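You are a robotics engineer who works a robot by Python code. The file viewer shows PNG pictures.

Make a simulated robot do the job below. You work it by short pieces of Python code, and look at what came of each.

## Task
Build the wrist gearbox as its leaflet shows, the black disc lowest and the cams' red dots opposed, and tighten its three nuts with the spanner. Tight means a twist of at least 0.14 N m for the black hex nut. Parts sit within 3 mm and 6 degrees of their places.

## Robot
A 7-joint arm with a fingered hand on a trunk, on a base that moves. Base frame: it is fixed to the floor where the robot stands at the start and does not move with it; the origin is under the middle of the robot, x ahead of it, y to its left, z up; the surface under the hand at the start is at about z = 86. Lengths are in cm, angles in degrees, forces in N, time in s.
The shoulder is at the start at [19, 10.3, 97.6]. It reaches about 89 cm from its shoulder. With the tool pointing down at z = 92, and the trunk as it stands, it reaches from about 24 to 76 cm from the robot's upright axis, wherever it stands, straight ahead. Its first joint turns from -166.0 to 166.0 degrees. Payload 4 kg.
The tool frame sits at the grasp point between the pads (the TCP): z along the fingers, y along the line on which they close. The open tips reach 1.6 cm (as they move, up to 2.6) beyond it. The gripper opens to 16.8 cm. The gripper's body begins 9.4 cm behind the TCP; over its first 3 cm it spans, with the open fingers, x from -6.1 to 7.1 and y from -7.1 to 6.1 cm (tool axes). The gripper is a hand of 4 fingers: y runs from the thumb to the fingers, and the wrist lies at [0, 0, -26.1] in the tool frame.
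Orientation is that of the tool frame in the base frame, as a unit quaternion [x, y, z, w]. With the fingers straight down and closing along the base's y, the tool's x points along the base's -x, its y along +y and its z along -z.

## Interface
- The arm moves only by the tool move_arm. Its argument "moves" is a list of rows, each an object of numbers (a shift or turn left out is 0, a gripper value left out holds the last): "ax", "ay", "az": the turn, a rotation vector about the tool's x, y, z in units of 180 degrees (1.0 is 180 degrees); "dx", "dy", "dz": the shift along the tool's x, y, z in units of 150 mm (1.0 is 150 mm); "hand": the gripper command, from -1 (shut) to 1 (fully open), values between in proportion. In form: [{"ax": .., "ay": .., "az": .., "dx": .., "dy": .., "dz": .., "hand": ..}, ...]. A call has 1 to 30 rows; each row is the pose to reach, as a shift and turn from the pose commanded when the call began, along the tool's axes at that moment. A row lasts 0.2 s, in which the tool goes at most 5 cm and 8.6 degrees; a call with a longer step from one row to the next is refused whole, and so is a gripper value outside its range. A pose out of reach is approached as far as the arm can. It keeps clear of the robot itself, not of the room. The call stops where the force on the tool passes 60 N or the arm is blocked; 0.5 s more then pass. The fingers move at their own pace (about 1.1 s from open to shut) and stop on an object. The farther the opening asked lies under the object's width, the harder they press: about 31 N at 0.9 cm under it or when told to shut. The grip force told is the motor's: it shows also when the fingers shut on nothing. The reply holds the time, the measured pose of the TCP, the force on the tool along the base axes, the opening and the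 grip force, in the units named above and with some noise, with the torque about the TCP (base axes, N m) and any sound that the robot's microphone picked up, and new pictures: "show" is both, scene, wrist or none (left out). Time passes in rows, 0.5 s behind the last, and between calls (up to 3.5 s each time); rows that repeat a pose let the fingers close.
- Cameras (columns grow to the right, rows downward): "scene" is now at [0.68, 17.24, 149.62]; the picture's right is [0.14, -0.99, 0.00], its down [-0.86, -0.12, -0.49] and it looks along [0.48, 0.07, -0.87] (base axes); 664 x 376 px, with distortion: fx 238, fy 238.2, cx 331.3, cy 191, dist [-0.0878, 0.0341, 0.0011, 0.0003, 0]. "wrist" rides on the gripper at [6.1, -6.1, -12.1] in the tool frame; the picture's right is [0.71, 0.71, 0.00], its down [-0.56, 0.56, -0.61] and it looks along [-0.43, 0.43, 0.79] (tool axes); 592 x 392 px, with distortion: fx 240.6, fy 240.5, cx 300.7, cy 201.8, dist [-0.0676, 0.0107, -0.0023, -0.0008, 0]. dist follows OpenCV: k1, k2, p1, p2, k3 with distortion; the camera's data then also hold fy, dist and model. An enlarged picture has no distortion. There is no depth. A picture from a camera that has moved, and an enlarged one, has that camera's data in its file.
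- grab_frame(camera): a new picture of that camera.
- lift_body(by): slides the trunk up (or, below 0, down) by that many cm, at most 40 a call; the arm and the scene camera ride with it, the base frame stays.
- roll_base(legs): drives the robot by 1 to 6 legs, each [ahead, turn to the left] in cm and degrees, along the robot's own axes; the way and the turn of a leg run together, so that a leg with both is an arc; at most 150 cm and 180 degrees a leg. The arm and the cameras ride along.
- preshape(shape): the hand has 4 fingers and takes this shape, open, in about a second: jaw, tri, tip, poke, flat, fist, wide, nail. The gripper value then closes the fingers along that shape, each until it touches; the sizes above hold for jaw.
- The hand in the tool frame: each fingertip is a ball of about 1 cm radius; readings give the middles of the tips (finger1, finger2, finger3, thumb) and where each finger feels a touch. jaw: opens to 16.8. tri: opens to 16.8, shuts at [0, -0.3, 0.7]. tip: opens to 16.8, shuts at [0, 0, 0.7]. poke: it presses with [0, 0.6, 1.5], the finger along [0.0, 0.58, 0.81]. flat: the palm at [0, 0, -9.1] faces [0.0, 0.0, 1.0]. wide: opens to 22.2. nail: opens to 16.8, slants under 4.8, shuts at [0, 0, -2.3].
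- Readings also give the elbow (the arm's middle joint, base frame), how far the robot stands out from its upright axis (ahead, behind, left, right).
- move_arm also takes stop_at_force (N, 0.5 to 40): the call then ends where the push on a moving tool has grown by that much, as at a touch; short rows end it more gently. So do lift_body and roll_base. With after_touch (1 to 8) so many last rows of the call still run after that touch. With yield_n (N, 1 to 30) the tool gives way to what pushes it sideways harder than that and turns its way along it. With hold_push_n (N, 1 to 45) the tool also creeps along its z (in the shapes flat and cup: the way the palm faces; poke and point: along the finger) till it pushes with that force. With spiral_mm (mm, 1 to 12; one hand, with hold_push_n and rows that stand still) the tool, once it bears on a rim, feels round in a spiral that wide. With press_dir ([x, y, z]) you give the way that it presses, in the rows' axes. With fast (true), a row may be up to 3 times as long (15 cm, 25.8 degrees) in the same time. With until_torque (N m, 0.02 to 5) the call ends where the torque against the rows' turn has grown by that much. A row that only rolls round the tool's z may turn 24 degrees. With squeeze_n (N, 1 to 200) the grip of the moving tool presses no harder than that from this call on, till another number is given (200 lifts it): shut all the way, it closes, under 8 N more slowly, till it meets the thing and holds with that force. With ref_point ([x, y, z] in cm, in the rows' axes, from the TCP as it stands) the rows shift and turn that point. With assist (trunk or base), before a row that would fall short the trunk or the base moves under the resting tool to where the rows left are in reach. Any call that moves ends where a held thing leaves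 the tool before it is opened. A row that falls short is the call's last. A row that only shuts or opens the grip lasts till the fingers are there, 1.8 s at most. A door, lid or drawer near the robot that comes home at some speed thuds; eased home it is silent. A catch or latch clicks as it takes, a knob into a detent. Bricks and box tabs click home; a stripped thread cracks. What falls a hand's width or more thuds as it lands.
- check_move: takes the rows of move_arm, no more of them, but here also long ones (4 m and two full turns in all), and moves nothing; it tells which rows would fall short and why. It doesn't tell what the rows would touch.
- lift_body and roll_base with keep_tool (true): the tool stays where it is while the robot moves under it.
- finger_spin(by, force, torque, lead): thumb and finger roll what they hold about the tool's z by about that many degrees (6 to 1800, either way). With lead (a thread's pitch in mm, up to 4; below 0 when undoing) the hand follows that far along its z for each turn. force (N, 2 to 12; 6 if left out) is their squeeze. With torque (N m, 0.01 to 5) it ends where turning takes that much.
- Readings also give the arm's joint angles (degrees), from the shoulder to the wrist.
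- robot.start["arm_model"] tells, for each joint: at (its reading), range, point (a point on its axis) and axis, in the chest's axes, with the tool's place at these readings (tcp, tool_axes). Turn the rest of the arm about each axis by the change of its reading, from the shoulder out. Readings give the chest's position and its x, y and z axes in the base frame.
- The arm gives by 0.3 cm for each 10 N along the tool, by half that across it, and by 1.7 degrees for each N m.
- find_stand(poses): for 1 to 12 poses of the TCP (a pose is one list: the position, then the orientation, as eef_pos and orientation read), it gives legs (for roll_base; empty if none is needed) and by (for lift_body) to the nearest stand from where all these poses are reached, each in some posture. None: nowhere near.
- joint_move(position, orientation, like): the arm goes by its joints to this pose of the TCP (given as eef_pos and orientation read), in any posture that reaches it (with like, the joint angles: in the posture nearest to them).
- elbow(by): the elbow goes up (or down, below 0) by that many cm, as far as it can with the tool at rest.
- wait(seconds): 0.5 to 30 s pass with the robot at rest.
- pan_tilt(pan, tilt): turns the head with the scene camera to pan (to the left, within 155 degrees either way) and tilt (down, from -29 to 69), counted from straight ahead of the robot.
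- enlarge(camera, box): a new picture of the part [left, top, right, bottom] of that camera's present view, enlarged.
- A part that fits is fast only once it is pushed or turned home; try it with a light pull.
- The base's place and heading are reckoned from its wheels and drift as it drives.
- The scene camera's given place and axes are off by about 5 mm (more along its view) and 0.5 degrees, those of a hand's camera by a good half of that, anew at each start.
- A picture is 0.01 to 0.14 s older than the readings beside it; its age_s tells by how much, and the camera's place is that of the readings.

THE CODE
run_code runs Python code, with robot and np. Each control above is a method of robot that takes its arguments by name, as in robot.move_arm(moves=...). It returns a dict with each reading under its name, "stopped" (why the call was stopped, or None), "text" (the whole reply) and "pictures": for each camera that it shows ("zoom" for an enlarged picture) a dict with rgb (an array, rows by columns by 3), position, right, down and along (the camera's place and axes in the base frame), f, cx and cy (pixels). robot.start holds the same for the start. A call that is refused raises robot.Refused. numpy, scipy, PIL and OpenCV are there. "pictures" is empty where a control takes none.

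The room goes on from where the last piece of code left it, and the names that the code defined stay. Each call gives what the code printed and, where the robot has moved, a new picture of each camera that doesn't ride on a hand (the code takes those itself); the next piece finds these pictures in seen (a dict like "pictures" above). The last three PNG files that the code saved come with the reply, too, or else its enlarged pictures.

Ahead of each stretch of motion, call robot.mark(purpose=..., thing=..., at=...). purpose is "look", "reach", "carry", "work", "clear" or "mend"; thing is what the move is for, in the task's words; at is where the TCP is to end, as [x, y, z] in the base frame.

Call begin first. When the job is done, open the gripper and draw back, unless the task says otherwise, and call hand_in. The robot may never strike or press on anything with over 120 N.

Request:
begin()

```text
The code runs in /workdir/runs/start0.
t: 0.0
eef_pos: [40.54, 19.83, 110.47]
orientation: [0.002, 1.0, 0.0, 0.001]
ft_force: [-0.4, -0.4, -0.5]
ft_torque: [0.01, 0.0, -0.01]
grip_width: 16.81
finger_force: 0.0
shape: jaw
fingertips: [[9.26, 0.01, 0.71], [-0.02, 9.28, 0.7], [-9.33, 0.04, 0.76], [0.01, -9.34, 0.72]]
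joint angles: [-38.3, 14.5, -18.5, 106.0, 0.1, 92.6, -66.2]
elbow: [14.5, 8.61, 131.64]
trunk travel left (down, up): [-54.0, 5.0]
robot x, y, heading: [0.04, -0.06, -0.1]
stands out: [51.0, 25.5, 30.3, 26.7]
chest position: [-0.09, -0.02, 105.72]
chest axes: [[1.0, 0.0, 0.0], [0.0, 1.0, -0.0001], [0.0, 0.0001, 1.0]]
head pan, tilt: [7.8, 60.8]
at 0 s; pictures: scene
```

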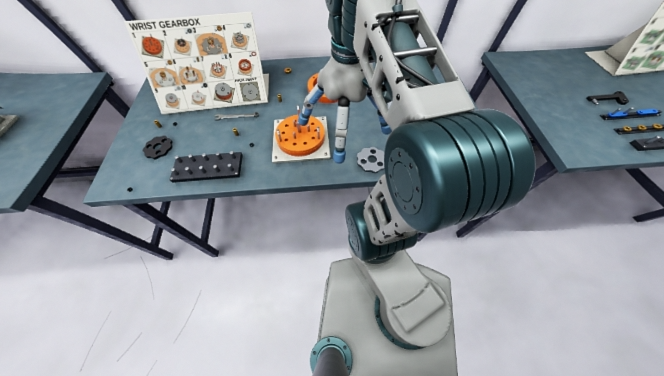

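```python
import numpy as np, cv2
from PIL import Image
print(robot.start.keys())
print(robot.start['text'])
print({k:(v if k!='rgb' else v.shape) for k,v in robot.start['pictures']['scene'].items()})
print(robot.start['arm_model'])
r=robot.enlarge(camera='scene',box=[120,5,280,120])
print({k:(v if k!='rgb' else v.shape) for k,v in r['pictures']['zoom'].items()})
r=robot.enlarge(camera='scene',box=[120,100,280,200])
r=robot.enlarge(camera='scene',box=[260,60,410,180])
```

```text
dict_keys(['stopped', 'text', 't', 'eef_pos', 'orientation', 'ft_force', 'ft_torque', 'grip_width', 'finger_force', 'shape', 'fingertips', 'joint angles', 'elbow', 'trunk travel left (down, up)', 'robot x, y, heading', 'stands out', 'chest position', 'chest axes', 'head pan, tilt', 'pictures', 'arm_model'])
t: 0.0
eef_pos: [40.54, 19.83, 110.47]
orientation: [0.002, 1.0, 0.0, 0.001]
ft_force: [-0.4, -0.4, -0.5]
ft_torque: [0.01, 0.0, -0.01]
grip_width: 16.81
finger_force: 0.0
shape: jaw
fingertips: [[9.26, 0.01, 0.71], [-0.02, 9.28, 0.7], [-9.33, 0.04, 0.76], [0.01, -9.34, 0.72]]
joint angles: [-38.3, 14.5, -18.5, 106.0, 0.1, 92.6, -66.2]
elbow: [14.5, 8.61, 131.64]
trunk travel left (down, up): [-54.0, 5.0]
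robot x, y, heading: [0.04, -0.06, -0.1]
stands out: [51.0, 25.5, 30.3, 26.7]
chest position: [-0.09, -0.02, 105.72]
chest axes: [[1.0, 0.0, 0.0], [0.0, 1.0, -0.0001], [0.0, 0.0001, 1.0]]
head pan, tilt: [7.8, 60.8]
{'position': array([  0.68,  17.24, 149.62]), 'right': array([ 1.362e-01, -9.907e-01,  1.000e-04]), 'down': array([-0.8648, -0.1189, -0.4878]), 'along': array([ 0.4833,  0.0663, -0.873 ]), 'f': 238.0, 'cx': 331.3, 'cy': 191.0, 'fy': 238.2, 'dist': array([-0.0878,  0.0341,  0.0011,  0.0003,  0.    ]), 'model': 'radial', 'age_s': 0.029, 'rgb': (376, 664, 3)}
{'at': [-38.35, 14.48, -18.52, 105.97, 0.1, 92.55, -66.23], 'range': [[-164.0, 164.0], [-135.0, 135.0], [-84.0, 118.0], [2.0, 147.0], [-84.0, 84.0], [-115.0, 115.0], [-172.0, 172.0]], 'point': [[6.0, -0.01, -15.97], [19.02, 10.29, -7.97], [19.02, 10.29, 0.01], [14.52, 8.29, 26.02], [33.7, 16.78, 30.55], [40.54, 19.79, 30.88], [40.54, 19.79, 23.88]], 'axis': [[0.0, 0.0001, -1.0], [0.0, 0.0001, -1.0], [-0.4047, 0.9145, 0.0001], [-0.4047, 0.9145, 0.0001], [0.0407, 0.0181, -0.999], [-0.403, 0.9152, 0.0002], [-0.0001, 0.0002, -1.0]], 'slides': [False, False, False, False, False, False, False], 'tcp': [40.54, 19.8, 4.81], 'tool_axes': [[-1.0, 0.0, 0.0001], [0.0, 1.0, 0.0002], [-0.0001, 0.0002, -1.0]]}
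{'position': array([  0.68,  17.24, 149.62]), 'right': array([ 1.362e-01, -9.907e-01,  1.000e-04]), 'down': array([-0.8648, -0.1189, -0.4878]), 'along': array([ 0.4833,  0.0663, -0.873 ]), 'f': 714.4, 'cx': 746.7, 'cy': 592.2, 'age_s': 0.029, 'rgb': (377, 664, 3)}
at 0 s; pictures: 002_zoom.png, 003_zoom.png, 004_zoom.png
```

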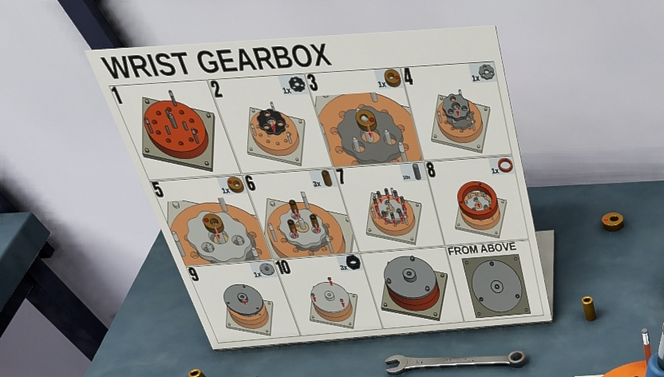

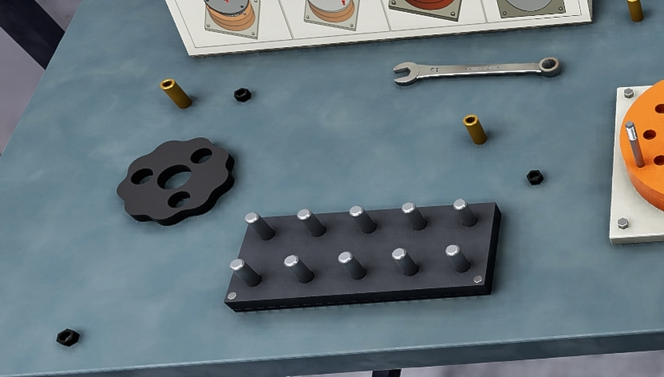

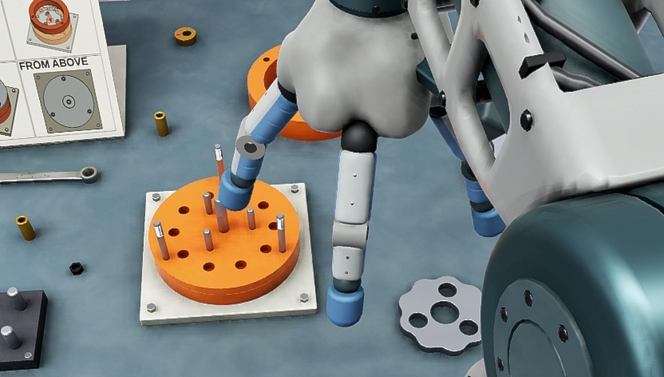

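```python
def zoom(cam,box,name=None,scale=1.5):
    r=robot.enlarge(camera=cam,box=[int(b) for b in box]); p=r['pictures']['zoom']
    if name:
        im=Image.fromarray(p['rgb']); im=im.resize((int(im.width*scale),int(im.height*scale)),Image.LANCZOS); im.save(name)
    return p
zoom('scene',[132,25,202,65],'a.png',2)
zoom('scene',[190,20,260,60],'b.png',2)
zoom('scene',[140,55,210,95],'c.png',2);
```

```text
at 0 s; pictures: a.png, b.png, c.png
```

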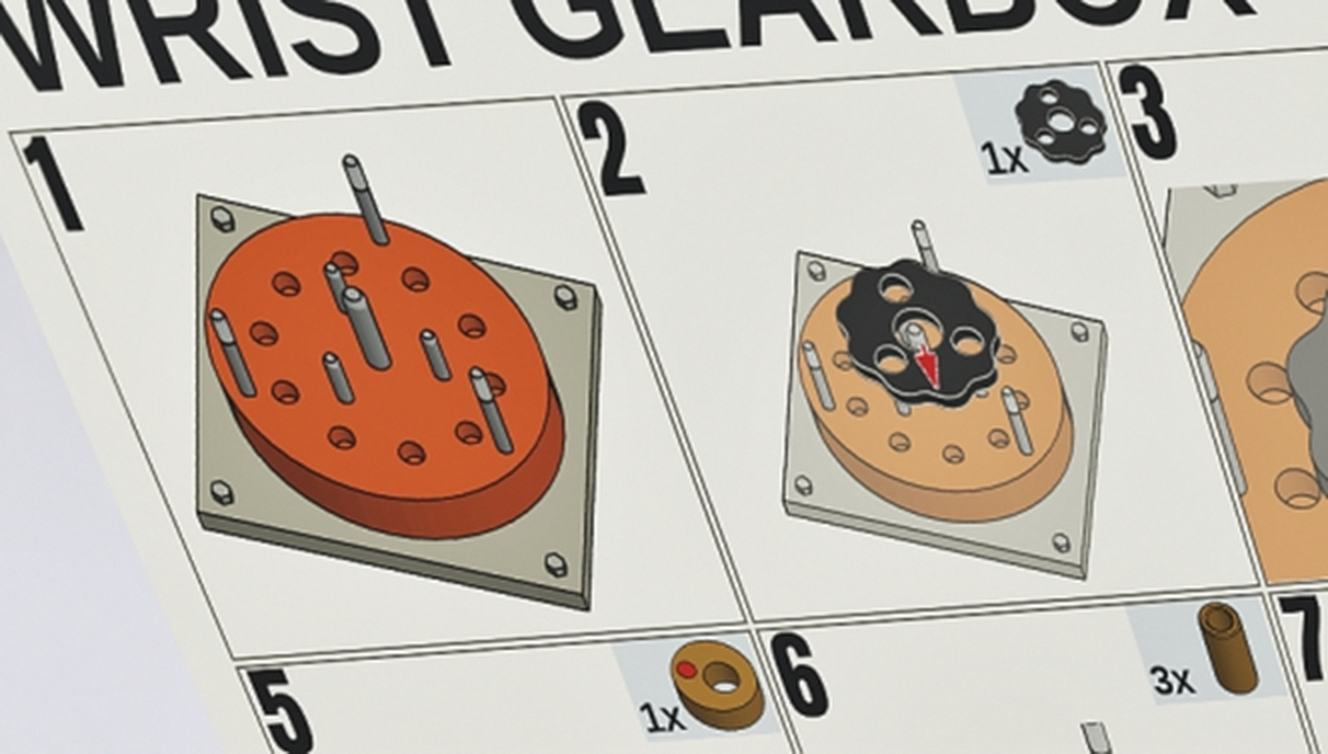

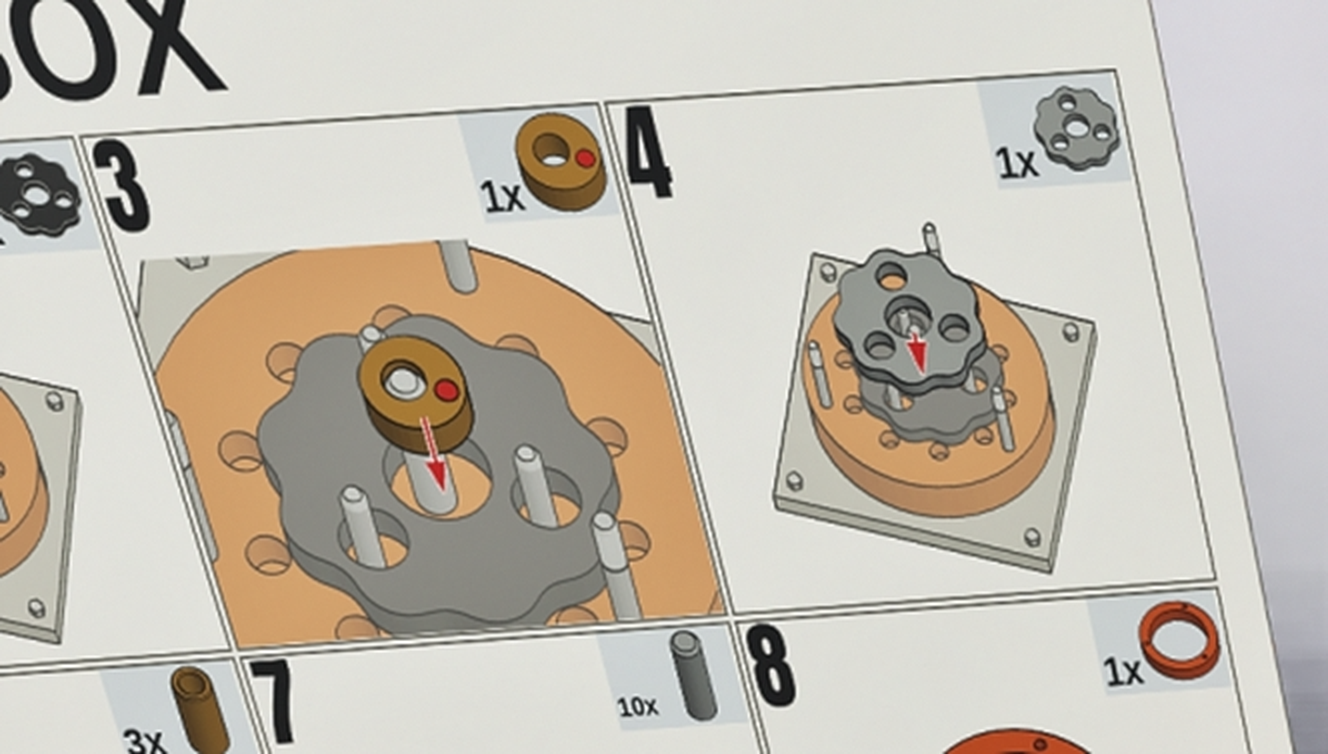

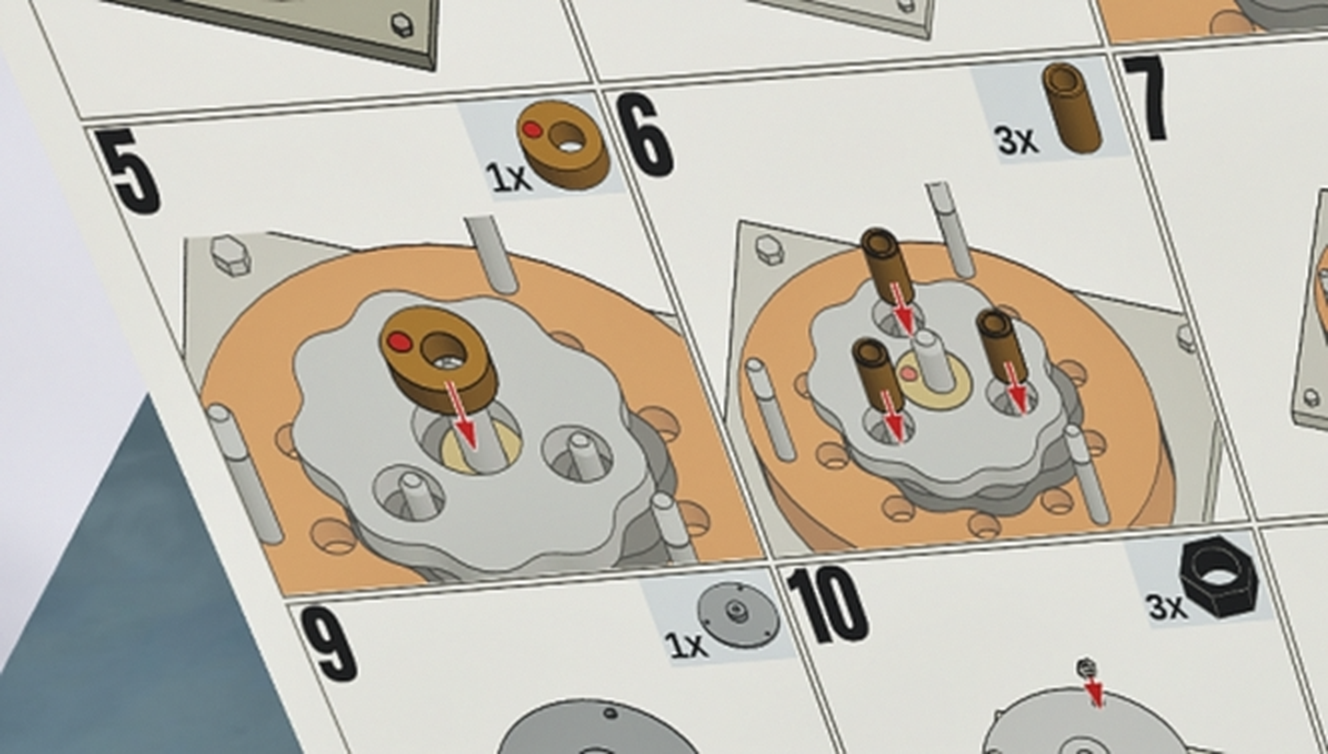

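```python
zoom('scene',[195,48,265,88],'a.png',2)
zoom('scene',[150,75,220,115],'b.png',2)
r=robot.grab_frame(camera='wrist'); p=r['pictures']['wrist']; print({k:v for k,v in p.items() if k!='rgb'})
Image.fromarray(p['rgb']).resize((1184,784),Image.LANCZOS).save('c.png')
```

```text
{'position': array([ 34.37,  13.69, 122.41]), 'right': array([-7.072e-01,  7.070e-01, -1.000e-04]), 'down': array([0.5579, 0.5582, 0.6141]), 'along': array([ 0.4341,  0.4343, -0.7892]), 'f': 240.6, 'cx': 300.7, 'cy': 201.8, 'fy': 240.5, 'dist': array([-0.0676,  0.0107, -0.0023, -0.0008,  0.    ]), 'model': 'radial', 'age_s': 0.04}
at 0 s; pictures: a.png, b.png, c.png
```

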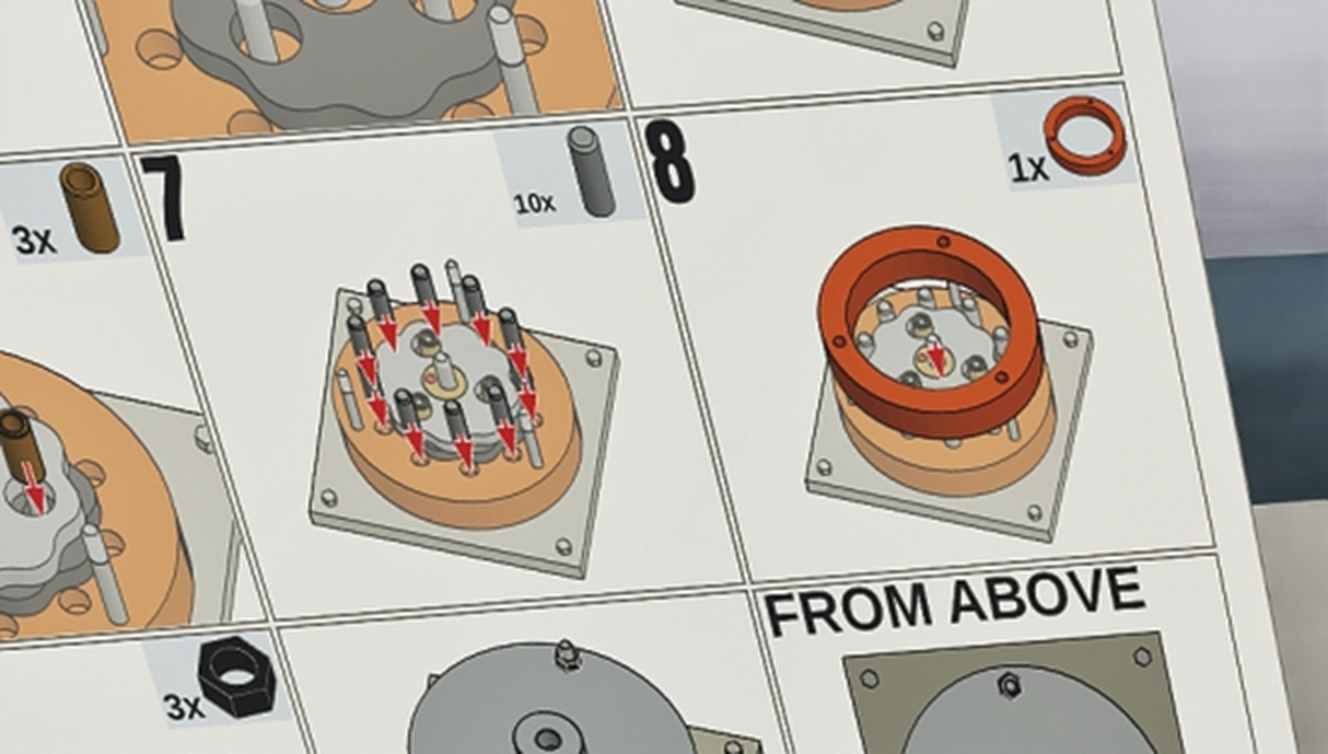

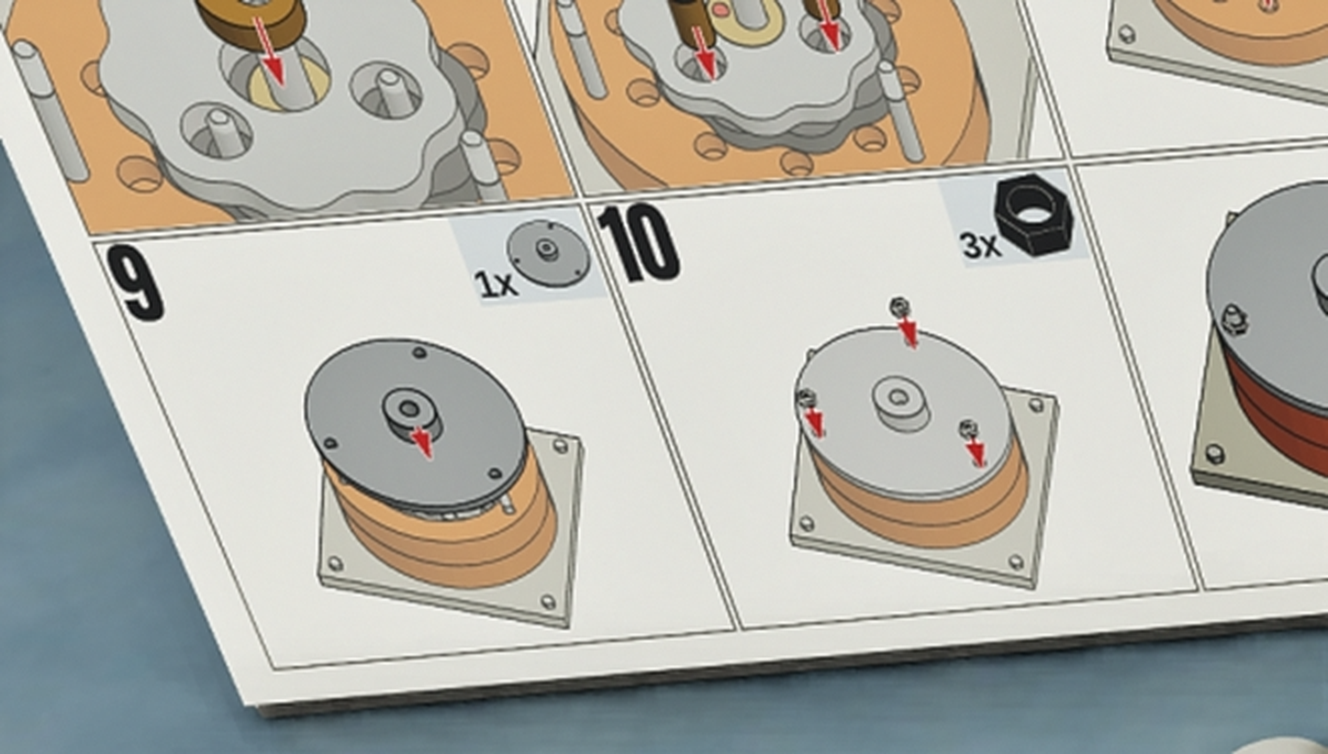

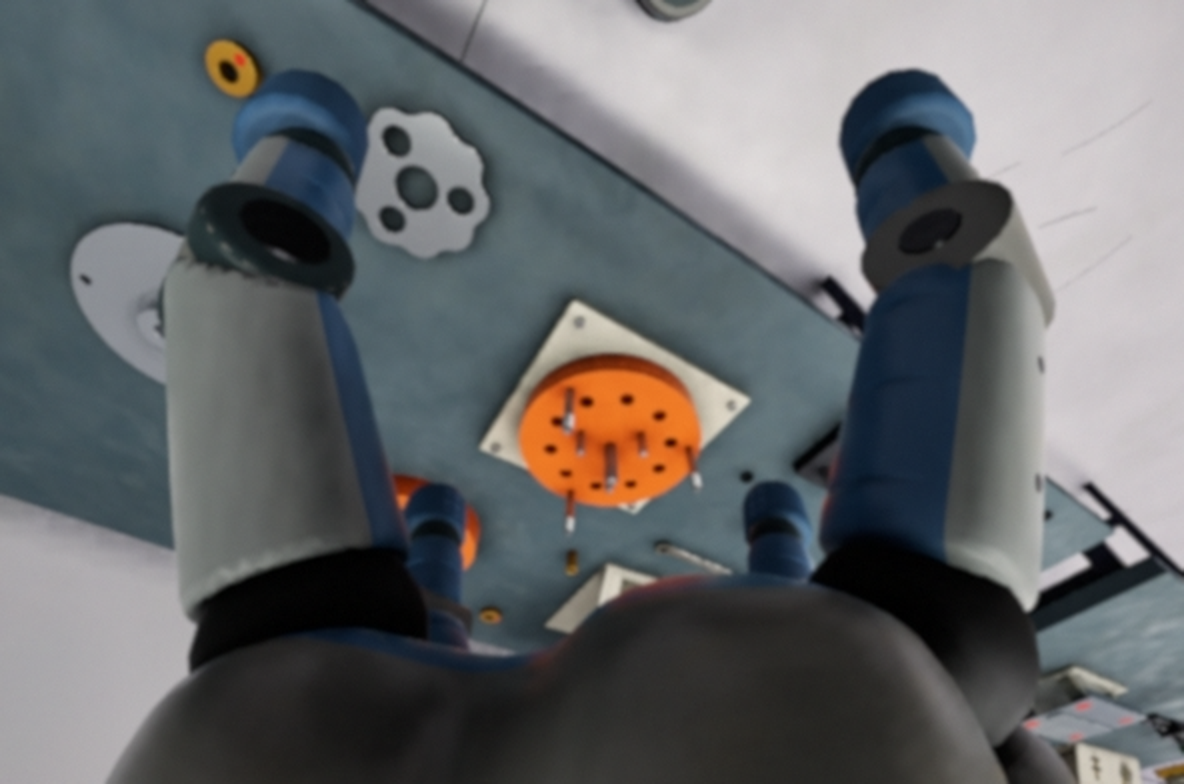

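```python
zoom('scene',[205,70,275,110],'a.png',2)
Z0={}
Z0['sb']=zoom('scene',[250,103,360,166],'b.png',2)
Z0['wb']=zoom('wrist',[235,145,385,265],'c.png',2)
```

```text
at 0 s; pictures: a.png, b.png, c.png
```

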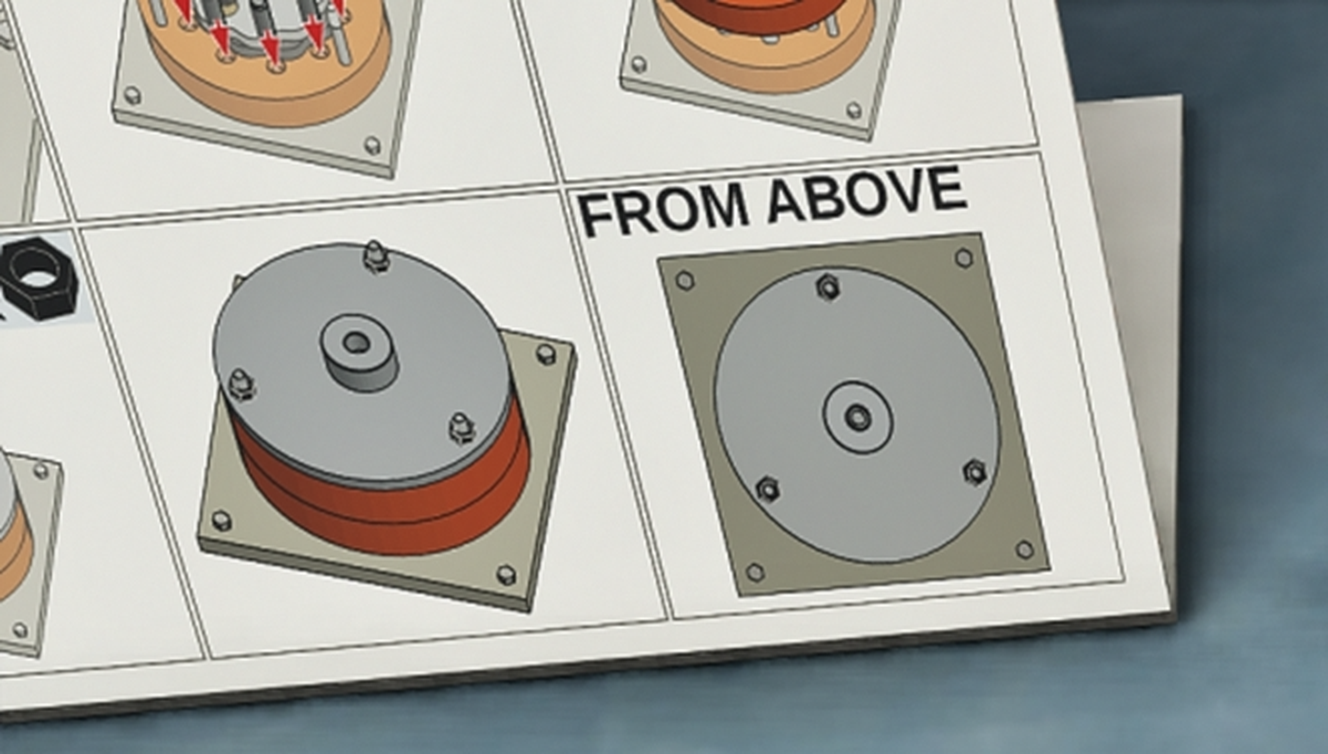

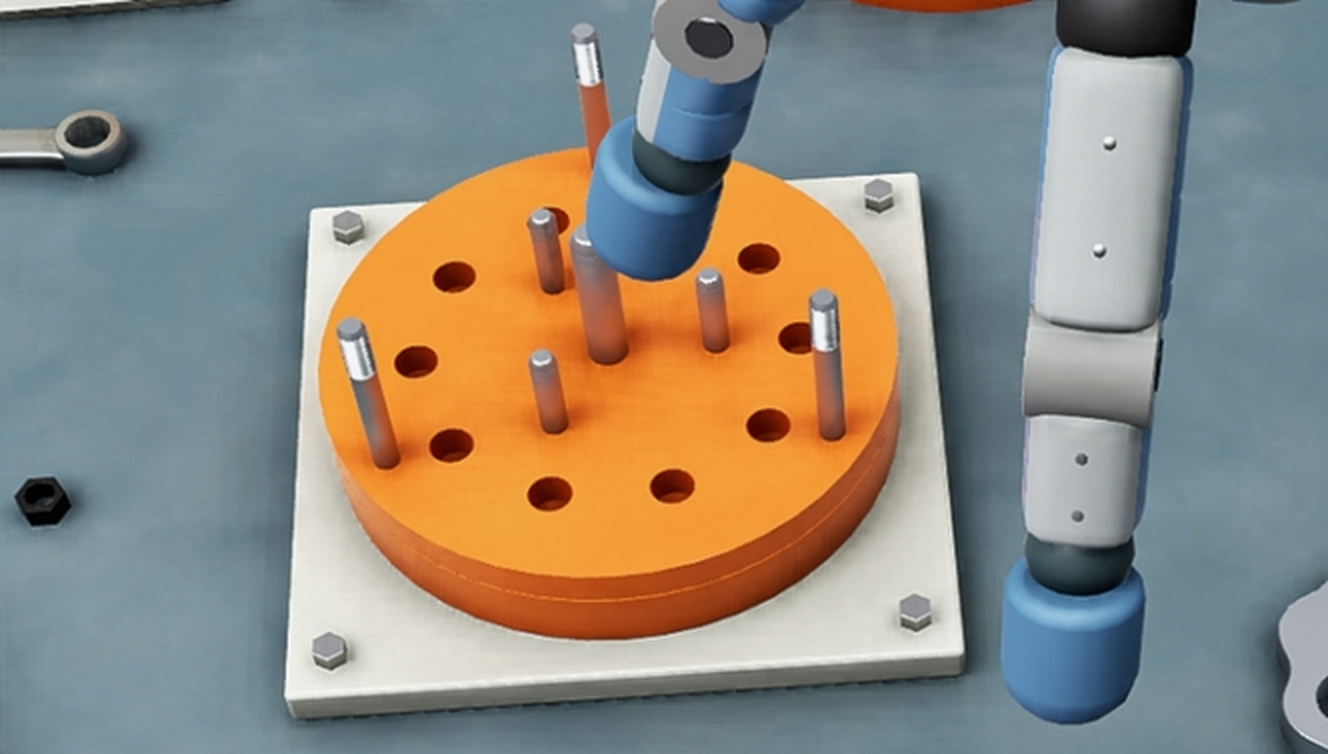

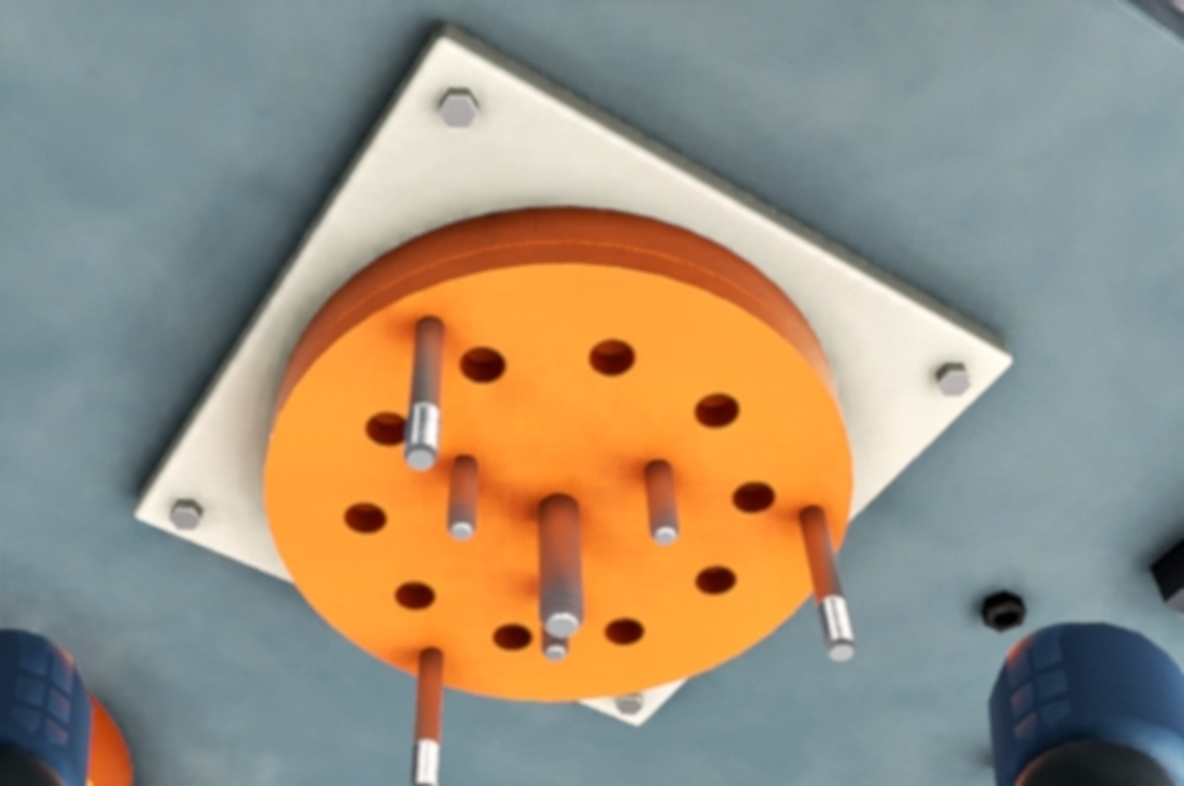

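```python
from scipy.spatial.transform import Rotation as Rot
from scipy.optimize import least_squares
def camR(p):
    M=np.array([p['right'],p['down'],p['along']],float).T
    U,S,Vt=np.linalg.svd(M); return U@Vt
def ray(p,uv):
    uv=np.array(uv,float).reshape(-1,2)
    if 'dist' in p and p.get('dist') is not None:
        K=np.array([[p['f'],0,p['cx']],[0,p['fy'],p['cy']],[0,0,1]])
        n=cv2.undistortPointsIter(uv.reshape(-1,1,2),K,np.array(p['dist']),None,None,(3,50,1e-9)).reshape(-1,2)
    else:
        n=(uv-[p['cx'],p['cy']])/p['f']
    d=np.c_[n,np.ones(len(n))]@camR(p).T
    return d/np.linalg.norm(d,axis=1)[:,None]
def proj(p,X):
    X=np.array(X,float).reshape(-1,3); c=(X-p['position'])@camR(p)
    x=c[:,0]/c[:,2]; y=c[:,1]/c[:,2]
    if 'dist' in p and p.get('dist') is not None:
        k1,k2,p1,p2,k3=p['dist']; r2=x*x+y*y; g=1+k1*r2+k2*r2*r2+k3*r2**3
        x,y=x*g+2*p1*x*y+p2*(r2+2*x*x), y*g+p1*(r2+2*y*y)+2*p2*x*y
        return np.c_[x*p['f']+p['cx'],y*p['fy']+p['cy']]
    return np.c_[x*p['f']+p['cx'],y*p['f']+p['cy']]
def onz(p,uv,z):
    d=ray(p,uv); t=(z-p['position'][2])/d[:,2]; return p['position']+d*t[:,None]
def tri(obs):
    A=np.zeros((3,3));b=np.zeros(3); L=[]
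    for p,uv in obs:
        d=ray(p,uv)[0]; M=np.eye(3)-np.outer(d,d); A+=M;b+=M@p['position']; L.append((M,p['position']))
    X=np.linalg.solve(A,b); return X,[float(np.linalg.norm(M@(X-o))) for M,o in L]
def h(uv,s=2): return (np.array(uv,float)+0.5)/s-0.5
np.set_printoptions(precision=3,suppress=True,linewidth=160)
sb,wb=Z0['sb'],Z0['wb']
pairs={'boltNR':((915,605),(458,108)),'boltNL':((329,645),(953,380)),'boltFR':((878,190),(186,515)),'boltFL':((347,222),(629,705)),
'h1':((672,485),(612,357)),'h0':((768,425),(483,364)),'h2':((549,493),(717,409)),'h3':((451,444),(753,496)),'h4':((415,361),(716,579)),'h5':((454,276),(624,631)),
'h8':((758,258),(365,517)),'studR':((823,298),(420,458)),'studL':((351,326),(841,652)),'pR':((709,275),(461,530)),'pN':((541,356),(665,536)),'pF':((541,215),(555,653))}
for k,(a,b) in pairs.items():
    print(k,*tri([(sb,h(a)),(wb,h(b))]))
```

```text
boltNR [48.923 25.667 87.51 ] [0.016278090400155525, 0.01627809040015934]
boltNL [45.277 41.731 87.478] [0.020007604562885167, 0.02000760456289051]
boltFR [64.582 29.164 87.881] [0.08819102784136787, 0.08819102784136205]
boltFL [61.093 45.181 87.801] [0.09188643971513931, 0.09188643971513881]
h1 [50.358 32.723 89.904] [0.056651385941342794, 0.056651385941339005]
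h0 [52.892 30.451 89.931] [0.0785099240696046, 0.0785099240695898]
h2 [49.587 36.053 89.895] [0.03011197212303211, 0.03011197212302226]
h3 [50.924 39.154 89.939] [0.031071564206258246, 0.03107156420626723]
h4 [53.788 40.872 90.002] [0.04218105756951347, 0.04218105756949494]
h5 [57.138 40.498 90.087] [0.06959023963945013, 0.06959023963944357]
h8 [59.136 31.831 90.042] [0.09690254058999684, 0.0969025405900157]
studR [52.888 28.605 95.184] [0.08623418671776775, 0.08623418671775207]
studL [50.097 40.762 95.247] [0.046696191302990006, 0.04669619130300479]
pR [55.639 32.408 92.751] [0.08250652828304504, 0.08250652828304947]
pN [52.063 36.431 92.686] [0.05489226028411023, 0.05489226028408923]
pF [57.194 37.524 92.811] [0.07091324408808385, 0.07091324408805844]
at 0 s; pictures: none, as the robot has not moved
```

```python
Z0['disc']=zoom('scene',[128,110,200,165],'a.png',2)
Z0['rack']=zoom('scene',[160,138,260,195],'b.png',2)
Z0['span']=zoom('scene',[205,95,295,150],'c.png',2)
```

```text
at 0 s; pictures: a.png, b.png, c.png
```

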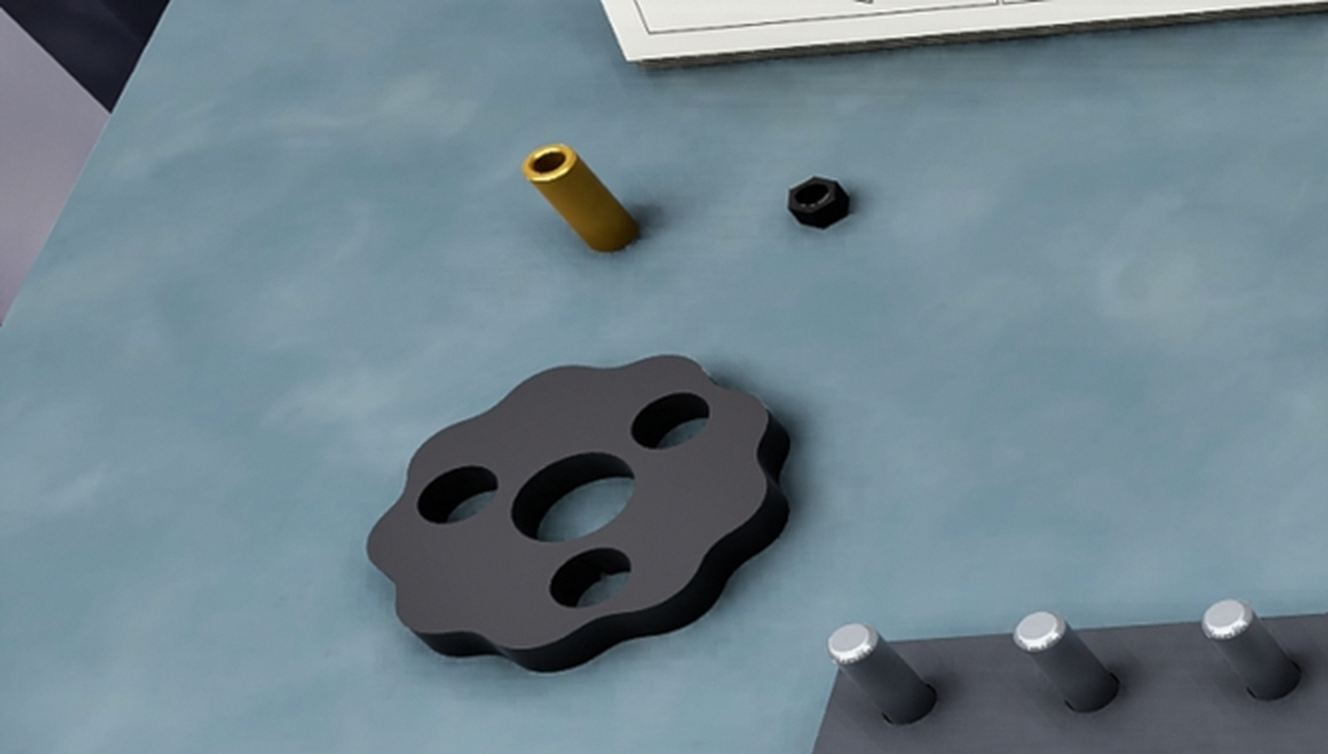

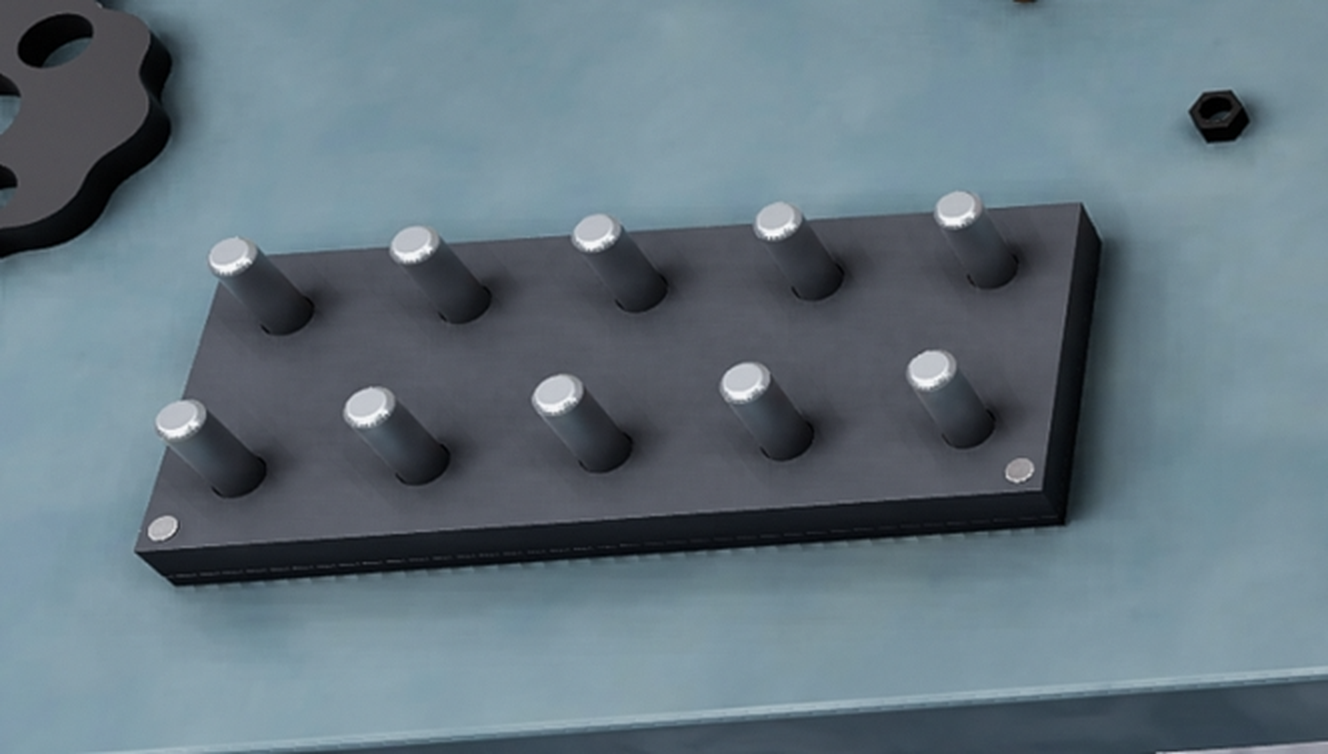

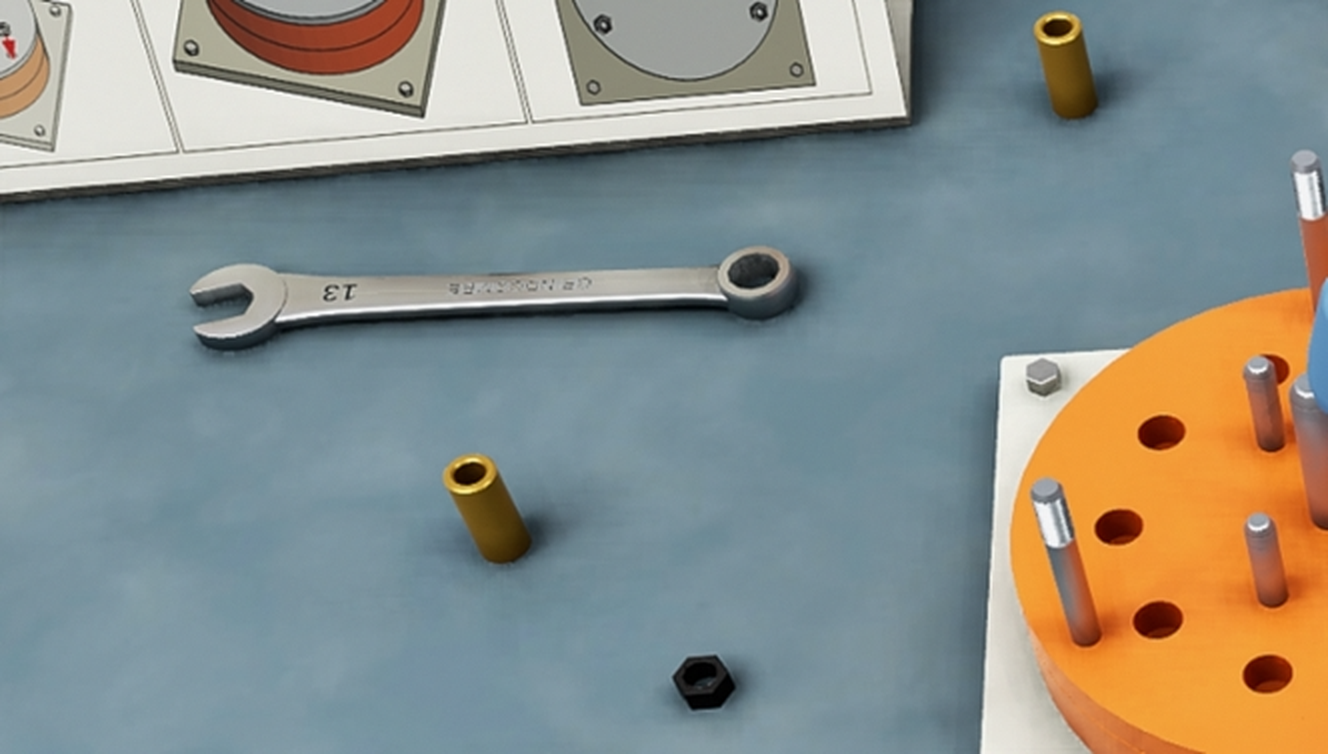

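```python
Z0['far']=zoom('scene',[265,55,345,110],'a.png',2)
Z0['wr']=zoom('wrist',[85,5,255,140],'b.png',2)
Z0['wc']=zoom('wrist',[10,90,180,210],'c.png',2)
```

```text
at 0 s; pictures: a.png, b.png, c.png
```

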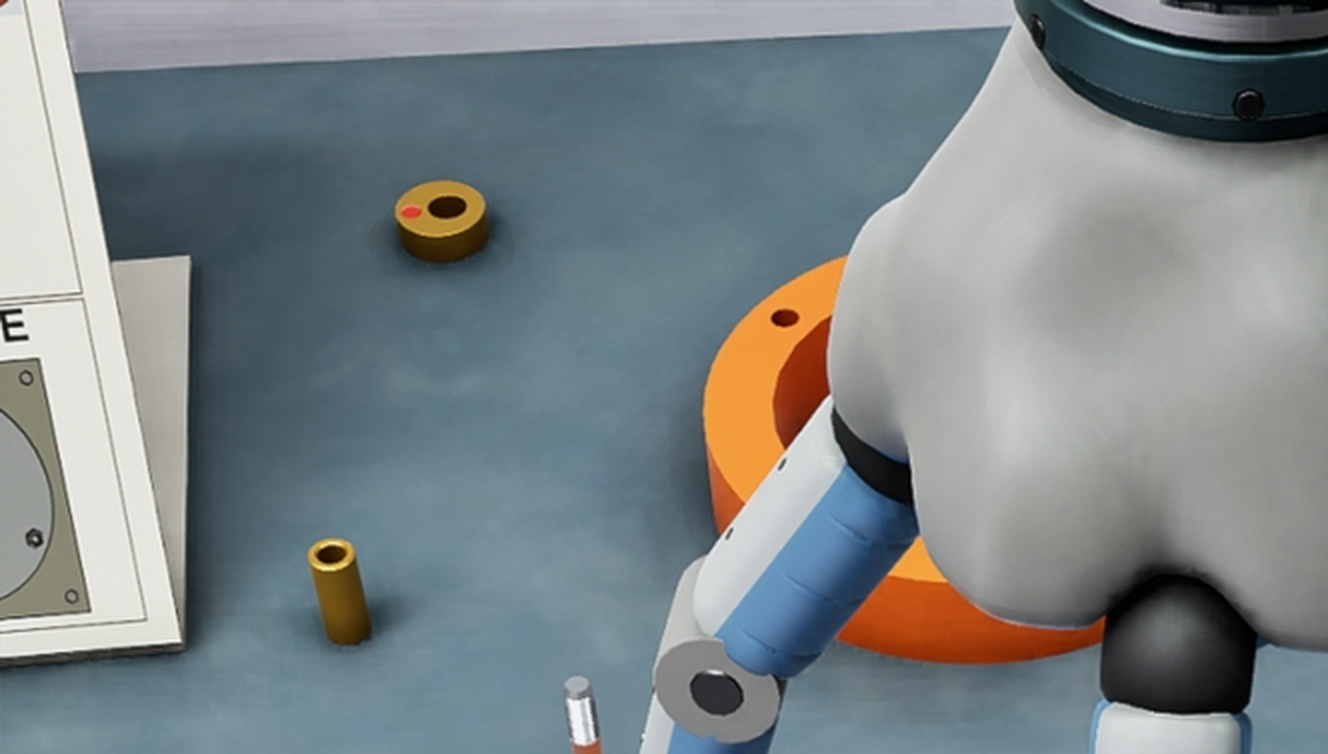

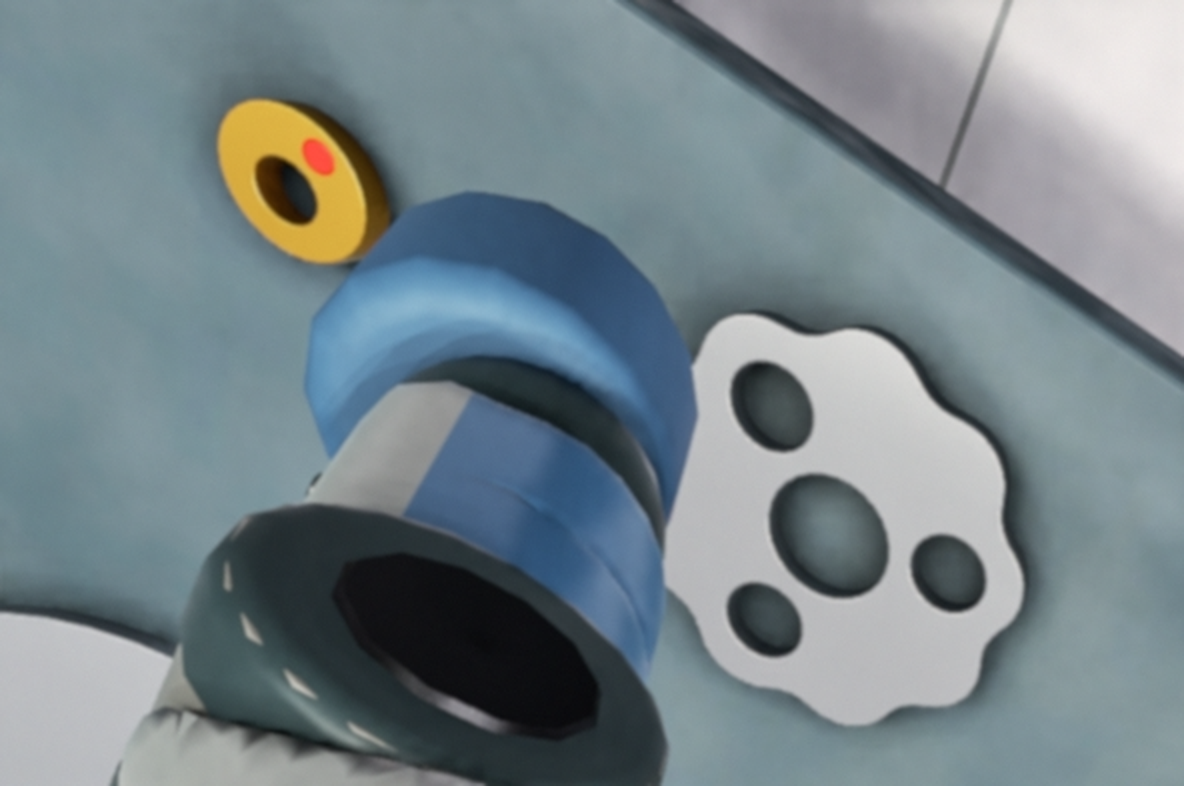

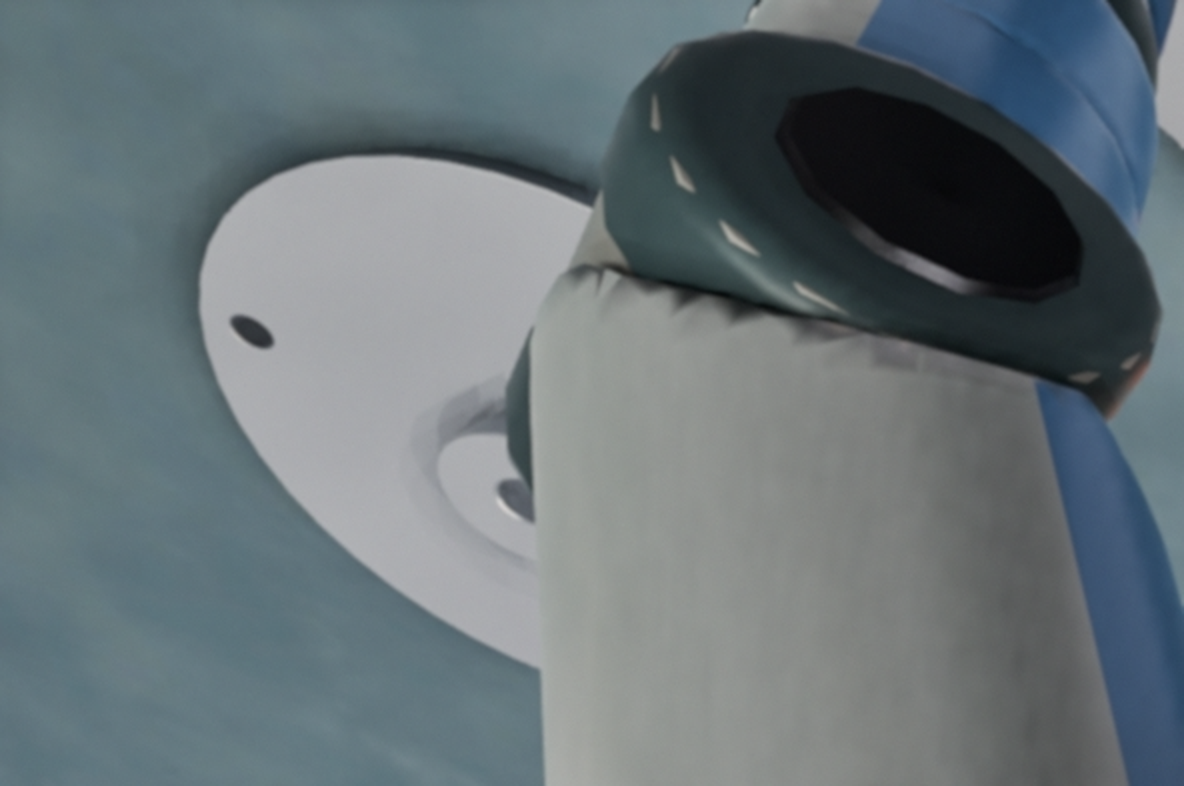

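```python
S0=robot.grab_frame(camera='scene')['pictures']['scene']; W0=robot.grab_frame(camera='wrist')['pictures']['wrist']
ZT=86.0
def P(p,uv,z,s=2): return onz(p,h(uv,s),z)[0]
print('disc c',P(Z0['disc'],(573,497),87.2),[P(Z0['disc'],u,87.2) for u in [(670,420),(457,494),(590,577)]])
print('sleeveA base',P(Z0['disc'],(612,233),ZT),'top',[P(Z0['disc'],(549,162),z) for z in (88.8,89,89.2)])
print('nutA',P(Z0['disc'],(815,195),86.65))
print('sleeveB',P(Z0['span'],(504,543),ZT),[P(Z0['span'],(470,473),z) for z in (88.8,89,89.2)])
print('sleeveC',P(Z0['span'],(1075,103),ZT),[P(Z0['span'],(1057,27),z) for z in (88.8,89,89.2)])
print('nutB',P(Z0['span'],(702,675),86.65))
print('nutC',onz(S0,(129.5,188.5),86.65))
print('spanner ring',P(Z0['span'],(756,270),86.8),'jaw',P(Z0['span'],(222,303),86.5))
print('cam far',P(Z0['far'],(441,207),87.2),'cam near',P(Z0['wr'],(294,182),87.2))
print('grey',P(Z0['wr'],(829,535),87.2))
print('cover',P(Z0['wc'],(520,500),88.5))
for u in [(233,255),(958,208),(181,418),(932,368)]: print('pin',P(Z0['rack'],u,90.5))
for u in [(287,313),(993,268),(239,475),(969,426)]: print('pinb',P(Z0['rack'],u,87.5))
print('leaflet',[onz(S0,u,86) for u in [(161,113),(268,103)]])
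print('table',[onz(S0,u,86) for u in [(86,203),(380,183),(140,85)]])
def rect(p,c,half,z,res=0.02):
    # top view: image up=+x, left=+y
    n=int(2*half/res); g=(np.arange(n)-(n-1)/2)*res
    Y,X=np.meshgrid(c[1]-g,c[0]-g)
    uv=proj(p,np.c_[X.ravel(),Y.ravel(),np.full(X.size,z)]).reshape(n,n,2).astype(np.float32)
    return cv2.remap(p['rgb'],uv[...,0],uv[...,1],cv2.INTER_CUBIC)
im=rect(S0,(58,42),62,86,0.1); Image.fromarray(im[200:1000]).save('a.png')
Image.fromarray(rect(W0,(55,20),35,86.5,0.07)).save('b.png')
```

```text
disc c [44.816 85.342 87.2  ] [array([47.674, 84.107, 87.2  ]), array([44.493, 88.434, 87.2  ]), array([42.358, 83.548, 87.2  ])]
sleeveA base [54.922 90.451 86.   ] top [array([54.815, 90.294, 88.8  ]), array([54.637, 90.054, 89.   ]), array([54.459, 89.813, 89.2  ])]
nutA [56.54  84.716 86.65 ]
sleeveB [54.378 58.979 86.   ] [array([54.271, 58.858, 88.8  ]), array([54.095, 58.721, 89.   ]), array([53.919, 58.584, 89.2  ])]
sleeveC [73.727 47.708 86.   ] [array([73.628, 47.681, 88.8  ]), array([73.388, 47.581, 89.   ]), array([73.149, 47.481, 89.2  ])]
nutB [50.087 51.835 86.65 ]
nutC [[27.706 86.301 86.65 ]]
spanner ring [64.714 54.721 86.8  ] jaw [61.642 69.687 86.5  ]
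cam far [92.654 49.028 87.2  ] cam near [51.397 -2.114 87.2  ]
grey [49.386 10.435 87.2  ]
cover [73.824  0.791 88.5  ]
pin [39.171 72.714 90.5  ]
pin [43.073 55.246 90.5  ]
pin [34.333 71.686 90.5  ]
pin [38.233 54.184 90.5  ]
pinb [39.533 73.27  87.5  ]
pinb [43.437 55.585 87.5  ]
pinb [34.601 72.188 87.5  ]
pinb [38.535 54.503 87.5  ]
leaflet [array([[61.873, 93.887, 86.   ]]), array([[71.937, 52.274, 86.   ]])]
table [array([[21.176, 98.181, 86.   ]]), array([[40.825,  7.352, 86.   ]]), array([[ 77.388, 112.666,  86.   ]])]
at 0 s; pictures: a.png, b.png
```

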